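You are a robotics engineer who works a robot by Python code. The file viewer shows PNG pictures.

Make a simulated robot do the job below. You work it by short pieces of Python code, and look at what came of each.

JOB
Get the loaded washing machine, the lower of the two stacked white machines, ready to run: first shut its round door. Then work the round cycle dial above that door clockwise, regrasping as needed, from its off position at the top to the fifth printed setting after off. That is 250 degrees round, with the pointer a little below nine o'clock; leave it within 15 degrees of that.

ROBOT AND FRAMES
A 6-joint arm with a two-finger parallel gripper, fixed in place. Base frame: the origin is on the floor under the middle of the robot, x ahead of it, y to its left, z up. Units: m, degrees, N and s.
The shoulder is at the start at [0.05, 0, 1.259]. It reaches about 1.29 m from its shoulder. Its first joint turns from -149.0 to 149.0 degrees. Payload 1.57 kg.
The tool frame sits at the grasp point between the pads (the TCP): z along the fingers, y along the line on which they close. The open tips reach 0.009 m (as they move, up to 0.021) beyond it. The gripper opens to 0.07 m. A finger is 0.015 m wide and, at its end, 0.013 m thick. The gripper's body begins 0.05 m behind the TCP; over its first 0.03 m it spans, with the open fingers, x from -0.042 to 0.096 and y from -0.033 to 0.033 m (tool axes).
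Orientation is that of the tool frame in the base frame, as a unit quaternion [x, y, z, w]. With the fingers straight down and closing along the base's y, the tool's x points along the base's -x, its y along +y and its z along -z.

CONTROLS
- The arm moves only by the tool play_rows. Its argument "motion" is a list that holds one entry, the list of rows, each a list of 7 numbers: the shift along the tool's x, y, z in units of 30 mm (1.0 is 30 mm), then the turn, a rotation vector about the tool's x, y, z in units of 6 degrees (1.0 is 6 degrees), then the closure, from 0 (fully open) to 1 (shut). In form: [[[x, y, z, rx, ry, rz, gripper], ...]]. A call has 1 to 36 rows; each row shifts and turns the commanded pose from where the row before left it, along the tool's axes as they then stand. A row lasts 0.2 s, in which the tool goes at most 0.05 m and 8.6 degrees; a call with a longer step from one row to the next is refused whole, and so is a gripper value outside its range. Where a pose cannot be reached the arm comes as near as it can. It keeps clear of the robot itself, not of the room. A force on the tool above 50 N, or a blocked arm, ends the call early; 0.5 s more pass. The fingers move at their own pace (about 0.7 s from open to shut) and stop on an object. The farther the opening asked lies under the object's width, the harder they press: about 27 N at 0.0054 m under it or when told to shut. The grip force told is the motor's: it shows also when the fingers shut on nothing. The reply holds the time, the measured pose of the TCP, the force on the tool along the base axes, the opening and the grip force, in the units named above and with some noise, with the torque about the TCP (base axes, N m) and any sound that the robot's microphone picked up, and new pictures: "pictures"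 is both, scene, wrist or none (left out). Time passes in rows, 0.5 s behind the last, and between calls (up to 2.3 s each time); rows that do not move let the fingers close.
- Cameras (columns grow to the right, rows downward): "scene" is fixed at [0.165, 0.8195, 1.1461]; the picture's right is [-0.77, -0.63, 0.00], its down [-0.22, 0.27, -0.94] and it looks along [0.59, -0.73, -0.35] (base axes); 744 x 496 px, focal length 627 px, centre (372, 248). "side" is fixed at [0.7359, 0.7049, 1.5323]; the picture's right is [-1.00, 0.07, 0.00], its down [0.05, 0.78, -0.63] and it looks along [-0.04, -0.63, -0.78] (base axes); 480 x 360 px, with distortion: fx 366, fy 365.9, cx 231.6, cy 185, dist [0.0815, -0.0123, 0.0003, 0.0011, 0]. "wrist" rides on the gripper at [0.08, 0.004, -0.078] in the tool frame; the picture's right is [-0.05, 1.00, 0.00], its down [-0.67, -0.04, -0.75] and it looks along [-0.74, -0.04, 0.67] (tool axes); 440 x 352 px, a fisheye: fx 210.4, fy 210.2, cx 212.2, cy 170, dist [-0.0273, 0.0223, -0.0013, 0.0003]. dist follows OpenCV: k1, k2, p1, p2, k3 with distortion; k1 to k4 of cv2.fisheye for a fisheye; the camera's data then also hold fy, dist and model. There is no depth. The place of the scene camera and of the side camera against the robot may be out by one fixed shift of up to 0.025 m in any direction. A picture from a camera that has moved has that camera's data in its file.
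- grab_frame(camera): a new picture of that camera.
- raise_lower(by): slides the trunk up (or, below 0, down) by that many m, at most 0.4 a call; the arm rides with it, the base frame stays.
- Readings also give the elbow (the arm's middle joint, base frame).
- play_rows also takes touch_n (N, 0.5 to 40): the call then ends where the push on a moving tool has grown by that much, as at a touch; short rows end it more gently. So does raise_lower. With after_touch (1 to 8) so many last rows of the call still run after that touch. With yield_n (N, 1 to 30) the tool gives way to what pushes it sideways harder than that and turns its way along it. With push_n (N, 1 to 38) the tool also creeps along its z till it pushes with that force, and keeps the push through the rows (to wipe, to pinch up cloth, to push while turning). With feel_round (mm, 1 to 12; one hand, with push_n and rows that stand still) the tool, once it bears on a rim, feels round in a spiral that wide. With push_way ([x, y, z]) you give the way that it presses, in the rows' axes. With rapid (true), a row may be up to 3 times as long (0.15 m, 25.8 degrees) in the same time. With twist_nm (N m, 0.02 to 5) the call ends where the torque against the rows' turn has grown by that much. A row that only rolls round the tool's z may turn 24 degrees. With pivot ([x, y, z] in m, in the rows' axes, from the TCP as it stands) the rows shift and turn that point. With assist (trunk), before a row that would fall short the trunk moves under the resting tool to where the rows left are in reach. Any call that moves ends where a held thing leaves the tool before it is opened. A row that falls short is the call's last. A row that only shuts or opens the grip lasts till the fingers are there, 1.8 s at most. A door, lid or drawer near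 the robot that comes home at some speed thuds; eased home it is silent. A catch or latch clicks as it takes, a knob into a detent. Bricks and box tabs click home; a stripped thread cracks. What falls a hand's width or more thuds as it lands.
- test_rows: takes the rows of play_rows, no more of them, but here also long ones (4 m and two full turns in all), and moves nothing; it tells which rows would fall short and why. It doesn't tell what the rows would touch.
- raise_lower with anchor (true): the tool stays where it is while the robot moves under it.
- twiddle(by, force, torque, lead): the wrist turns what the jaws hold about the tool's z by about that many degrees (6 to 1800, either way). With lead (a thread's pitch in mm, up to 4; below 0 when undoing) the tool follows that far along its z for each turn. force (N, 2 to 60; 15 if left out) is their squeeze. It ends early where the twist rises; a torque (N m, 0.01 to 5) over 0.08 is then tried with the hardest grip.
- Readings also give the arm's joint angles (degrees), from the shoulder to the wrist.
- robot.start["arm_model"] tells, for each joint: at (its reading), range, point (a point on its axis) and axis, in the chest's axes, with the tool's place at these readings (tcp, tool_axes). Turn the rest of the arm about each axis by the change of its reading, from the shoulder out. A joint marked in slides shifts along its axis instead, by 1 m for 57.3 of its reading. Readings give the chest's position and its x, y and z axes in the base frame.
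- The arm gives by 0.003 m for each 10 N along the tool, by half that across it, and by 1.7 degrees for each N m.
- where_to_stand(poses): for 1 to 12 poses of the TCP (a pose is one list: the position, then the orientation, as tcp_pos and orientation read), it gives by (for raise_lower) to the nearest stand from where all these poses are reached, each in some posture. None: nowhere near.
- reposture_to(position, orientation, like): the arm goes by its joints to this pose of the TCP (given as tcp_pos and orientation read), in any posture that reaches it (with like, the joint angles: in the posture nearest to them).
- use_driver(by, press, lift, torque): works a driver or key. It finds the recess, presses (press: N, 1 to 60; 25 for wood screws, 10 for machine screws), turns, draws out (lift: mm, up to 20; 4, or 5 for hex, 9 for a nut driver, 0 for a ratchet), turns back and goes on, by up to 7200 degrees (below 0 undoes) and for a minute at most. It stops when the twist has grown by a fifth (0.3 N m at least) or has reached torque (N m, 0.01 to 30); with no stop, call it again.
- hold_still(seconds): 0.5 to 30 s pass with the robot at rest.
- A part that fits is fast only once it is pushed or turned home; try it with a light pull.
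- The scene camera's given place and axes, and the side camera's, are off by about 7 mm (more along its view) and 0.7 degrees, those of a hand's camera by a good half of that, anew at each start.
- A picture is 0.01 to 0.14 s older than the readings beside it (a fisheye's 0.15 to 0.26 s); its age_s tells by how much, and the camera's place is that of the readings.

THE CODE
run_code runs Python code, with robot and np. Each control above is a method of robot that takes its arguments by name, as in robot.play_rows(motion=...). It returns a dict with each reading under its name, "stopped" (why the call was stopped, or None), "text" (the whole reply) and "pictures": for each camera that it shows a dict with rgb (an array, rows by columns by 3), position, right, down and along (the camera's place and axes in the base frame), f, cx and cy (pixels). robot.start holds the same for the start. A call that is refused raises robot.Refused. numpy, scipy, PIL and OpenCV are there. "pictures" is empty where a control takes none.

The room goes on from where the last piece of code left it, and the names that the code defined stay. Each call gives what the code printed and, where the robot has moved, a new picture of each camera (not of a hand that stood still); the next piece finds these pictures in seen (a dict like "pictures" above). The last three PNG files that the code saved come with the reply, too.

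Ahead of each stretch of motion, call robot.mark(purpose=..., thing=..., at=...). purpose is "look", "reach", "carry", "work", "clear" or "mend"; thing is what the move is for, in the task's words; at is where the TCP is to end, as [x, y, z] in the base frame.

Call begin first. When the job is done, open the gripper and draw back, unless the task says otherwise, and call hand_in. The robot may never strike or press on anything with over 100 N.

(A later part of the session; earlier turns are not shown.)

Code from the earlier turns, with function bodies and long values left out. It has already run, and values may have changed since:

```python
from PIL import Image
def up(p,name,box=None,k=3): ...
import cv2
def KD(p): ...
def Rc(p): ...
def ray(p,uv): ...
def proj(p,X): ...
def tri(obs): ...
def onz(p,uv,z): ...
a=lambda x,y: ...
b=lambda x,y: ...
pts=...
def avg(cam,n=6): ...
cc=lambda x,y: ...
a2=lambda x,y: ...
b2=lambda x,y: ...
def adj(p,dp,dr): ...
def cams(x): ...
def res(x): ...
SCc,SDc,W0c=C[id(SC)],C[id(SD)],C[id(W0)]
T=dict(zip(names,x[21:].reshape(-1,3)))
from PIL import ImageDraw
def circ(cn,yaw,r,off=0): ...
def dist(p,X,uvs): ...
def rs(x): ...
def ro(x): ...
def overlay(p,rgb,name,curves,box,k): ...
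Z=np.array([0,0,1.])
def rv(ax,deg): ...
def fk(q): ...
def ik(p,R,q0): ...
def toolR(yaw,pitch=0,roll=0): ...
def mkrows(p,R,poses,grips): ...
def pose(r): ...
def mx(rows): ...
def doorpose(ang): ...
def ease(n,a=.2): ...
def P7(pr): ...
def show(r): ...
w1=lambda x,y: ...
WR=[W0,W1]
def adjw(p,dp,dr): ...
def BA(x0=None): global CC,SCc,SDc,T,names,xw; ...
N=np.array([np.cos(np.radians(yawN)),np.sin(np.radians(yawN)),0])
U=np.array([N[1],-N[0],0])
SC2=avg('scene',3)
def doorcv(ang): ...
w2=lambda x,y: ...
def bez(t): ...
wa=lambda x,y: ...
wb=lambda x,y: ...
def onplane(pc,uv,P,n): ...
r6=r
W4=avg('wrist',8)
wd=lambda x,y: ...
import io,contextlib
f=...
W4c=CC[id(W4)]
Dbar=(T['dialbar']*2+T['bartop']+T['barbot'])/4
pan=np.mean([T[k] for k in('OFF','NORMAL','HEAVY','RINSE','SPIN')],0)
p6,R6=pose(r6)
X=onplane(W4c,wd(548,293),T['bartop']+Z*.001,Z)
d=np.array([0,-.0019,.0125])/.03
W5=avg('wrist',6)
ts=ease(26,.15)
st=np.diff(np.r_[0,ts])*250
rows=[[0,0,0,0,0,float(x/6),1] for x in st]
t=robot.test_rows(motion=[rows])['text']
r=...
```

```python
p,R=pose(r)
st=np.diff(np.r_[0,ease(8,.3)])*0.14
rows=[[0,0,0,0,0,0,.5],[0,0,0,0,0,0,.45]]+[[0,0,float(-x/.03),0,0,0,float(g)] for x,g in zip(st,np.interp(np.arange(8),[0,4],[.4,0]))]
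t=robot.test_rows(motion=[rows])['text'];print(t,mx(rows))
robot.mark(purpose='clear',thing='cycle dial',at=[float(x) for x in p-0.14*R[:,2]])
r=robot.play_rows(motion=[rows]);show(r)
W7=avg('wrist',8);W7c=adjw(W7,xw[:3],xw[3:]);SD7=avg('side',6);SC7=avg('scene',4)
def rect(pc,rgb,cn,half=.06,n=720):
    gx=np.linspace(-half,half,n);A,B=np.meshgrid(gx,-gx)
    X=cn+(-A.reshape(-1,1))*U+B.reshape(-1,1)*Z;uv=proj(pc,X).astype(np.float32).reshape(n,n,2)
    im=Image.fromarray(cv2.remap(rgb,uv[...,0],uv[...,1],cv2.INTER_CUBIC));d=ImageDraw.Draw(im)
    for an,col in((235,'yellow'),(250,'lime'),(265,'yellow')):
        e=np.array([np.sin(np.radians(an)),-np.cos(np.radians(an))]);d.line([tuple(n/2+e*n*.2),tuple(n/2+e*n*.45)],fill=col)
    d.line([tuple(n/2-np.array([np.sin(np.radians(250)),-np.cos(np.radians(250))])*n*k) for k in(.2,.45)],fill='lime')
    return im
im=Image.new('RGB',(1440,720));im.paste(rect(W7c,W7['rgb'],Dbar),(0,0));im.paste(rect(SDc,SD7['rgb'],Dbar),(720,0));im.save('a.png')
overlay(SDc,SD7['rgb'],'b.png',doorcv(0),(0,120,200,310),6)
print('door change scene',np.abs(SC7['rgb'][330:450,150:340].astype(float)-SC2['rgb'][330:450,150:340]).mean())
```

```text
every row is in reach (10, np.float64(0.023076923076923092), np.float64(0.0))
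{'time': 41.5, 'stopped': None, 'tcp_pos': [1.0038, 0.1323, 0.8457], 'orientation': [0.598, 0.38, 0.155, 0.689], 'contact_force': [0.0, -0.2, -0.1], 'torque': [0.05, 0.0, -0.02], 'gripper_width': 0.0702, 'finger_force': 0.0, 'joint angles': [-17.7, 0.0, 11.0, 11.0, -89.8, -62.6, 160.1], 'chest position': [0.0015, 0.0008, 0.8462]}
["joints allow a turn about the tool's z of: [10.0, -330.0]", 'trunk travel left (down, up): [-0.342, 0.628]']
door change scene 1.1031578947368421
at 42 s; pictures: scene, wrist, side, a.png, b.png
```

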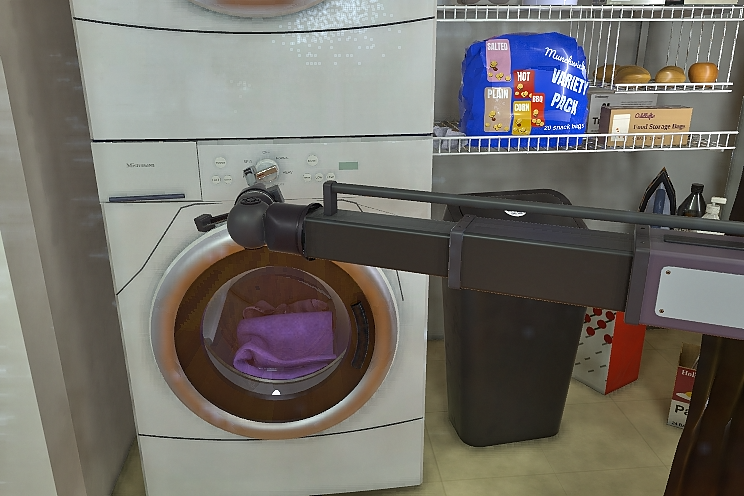

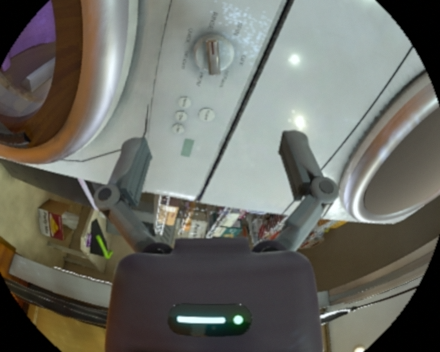

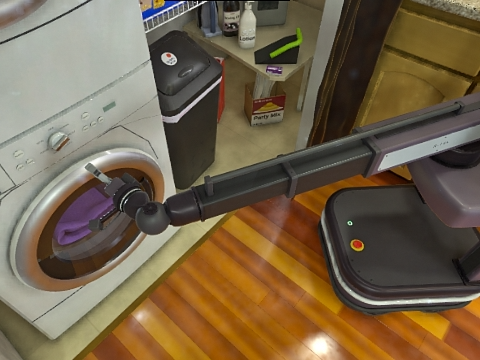

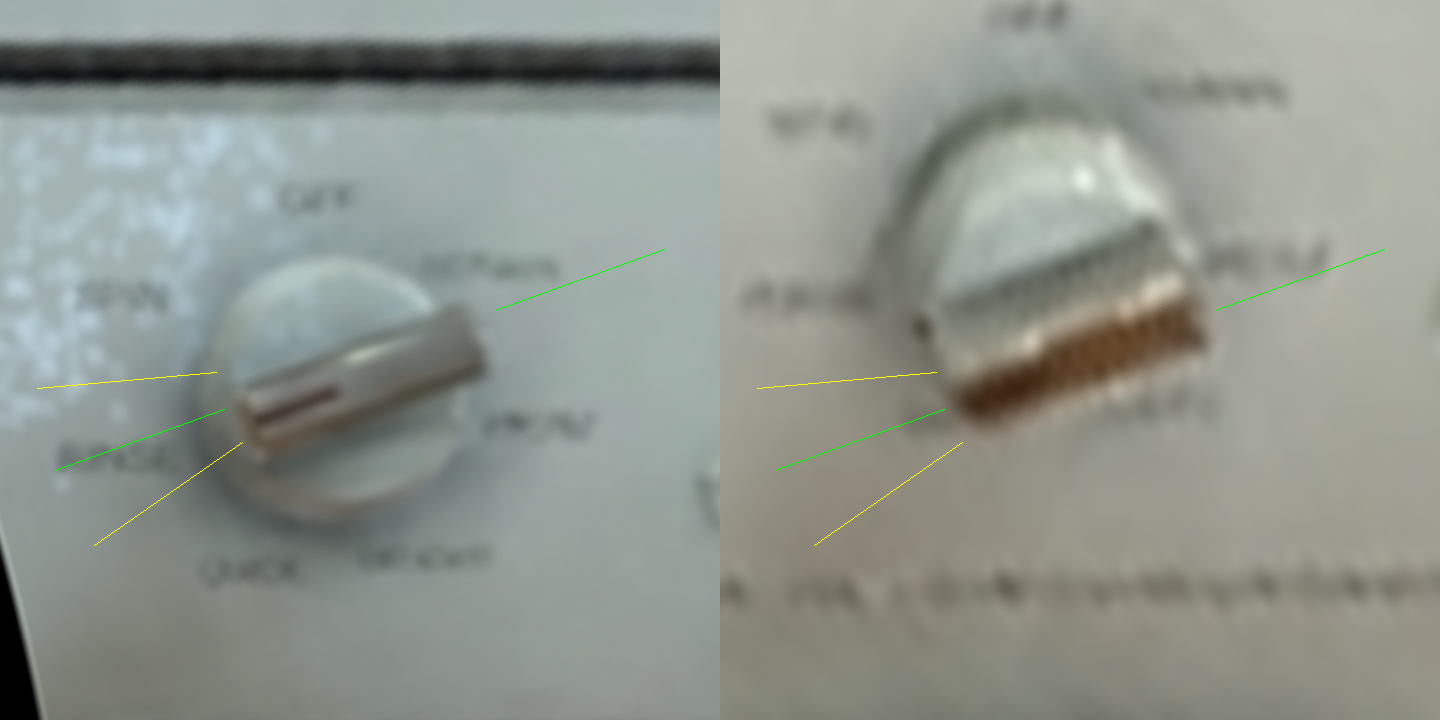

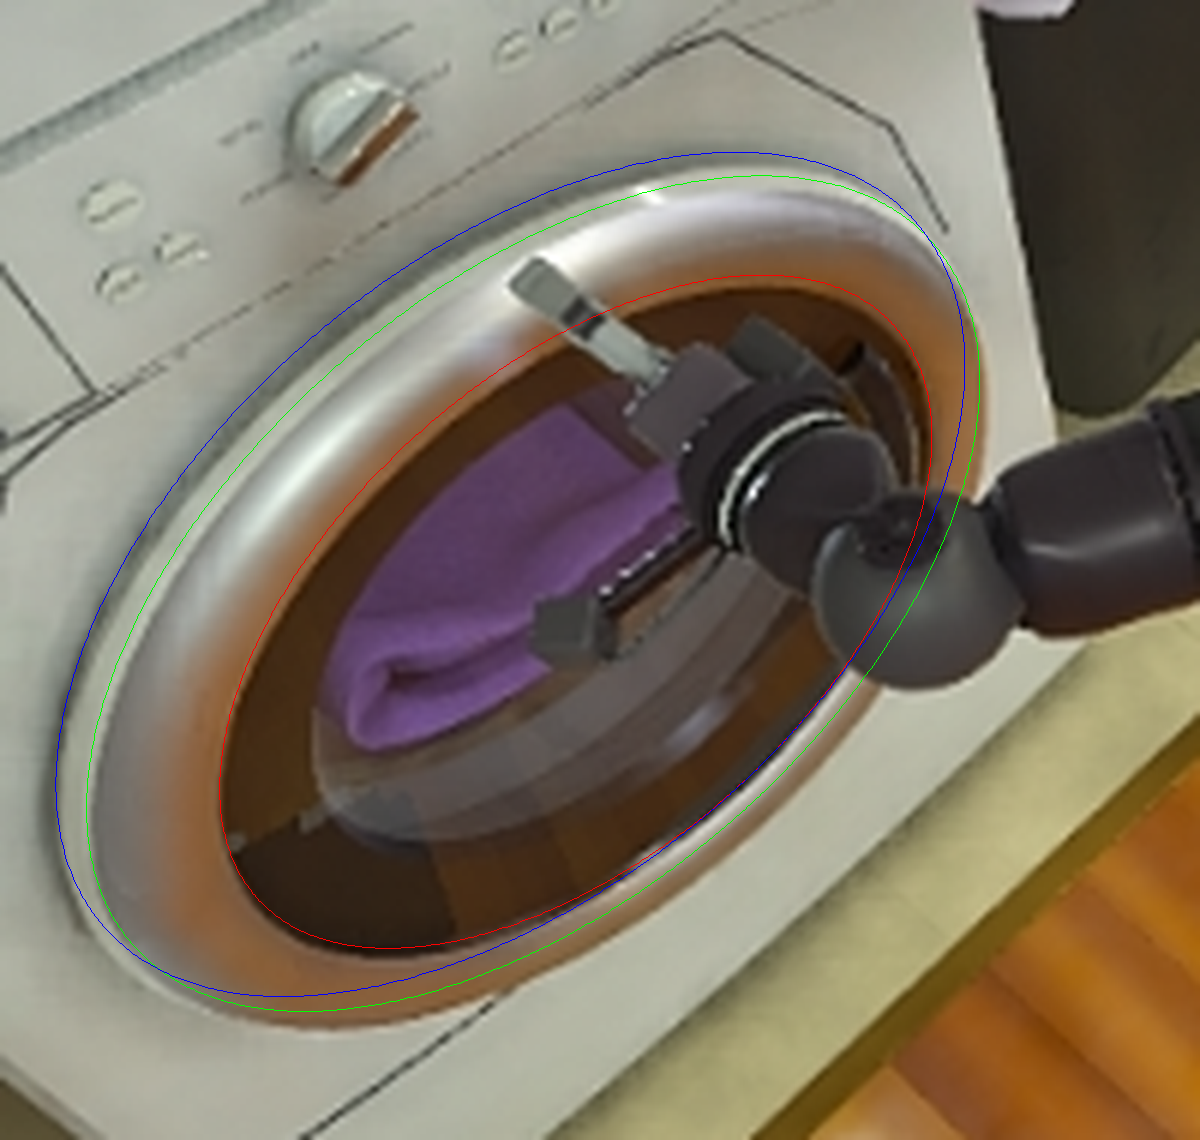

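Request:
hand_in()

```text
Handed in.
```

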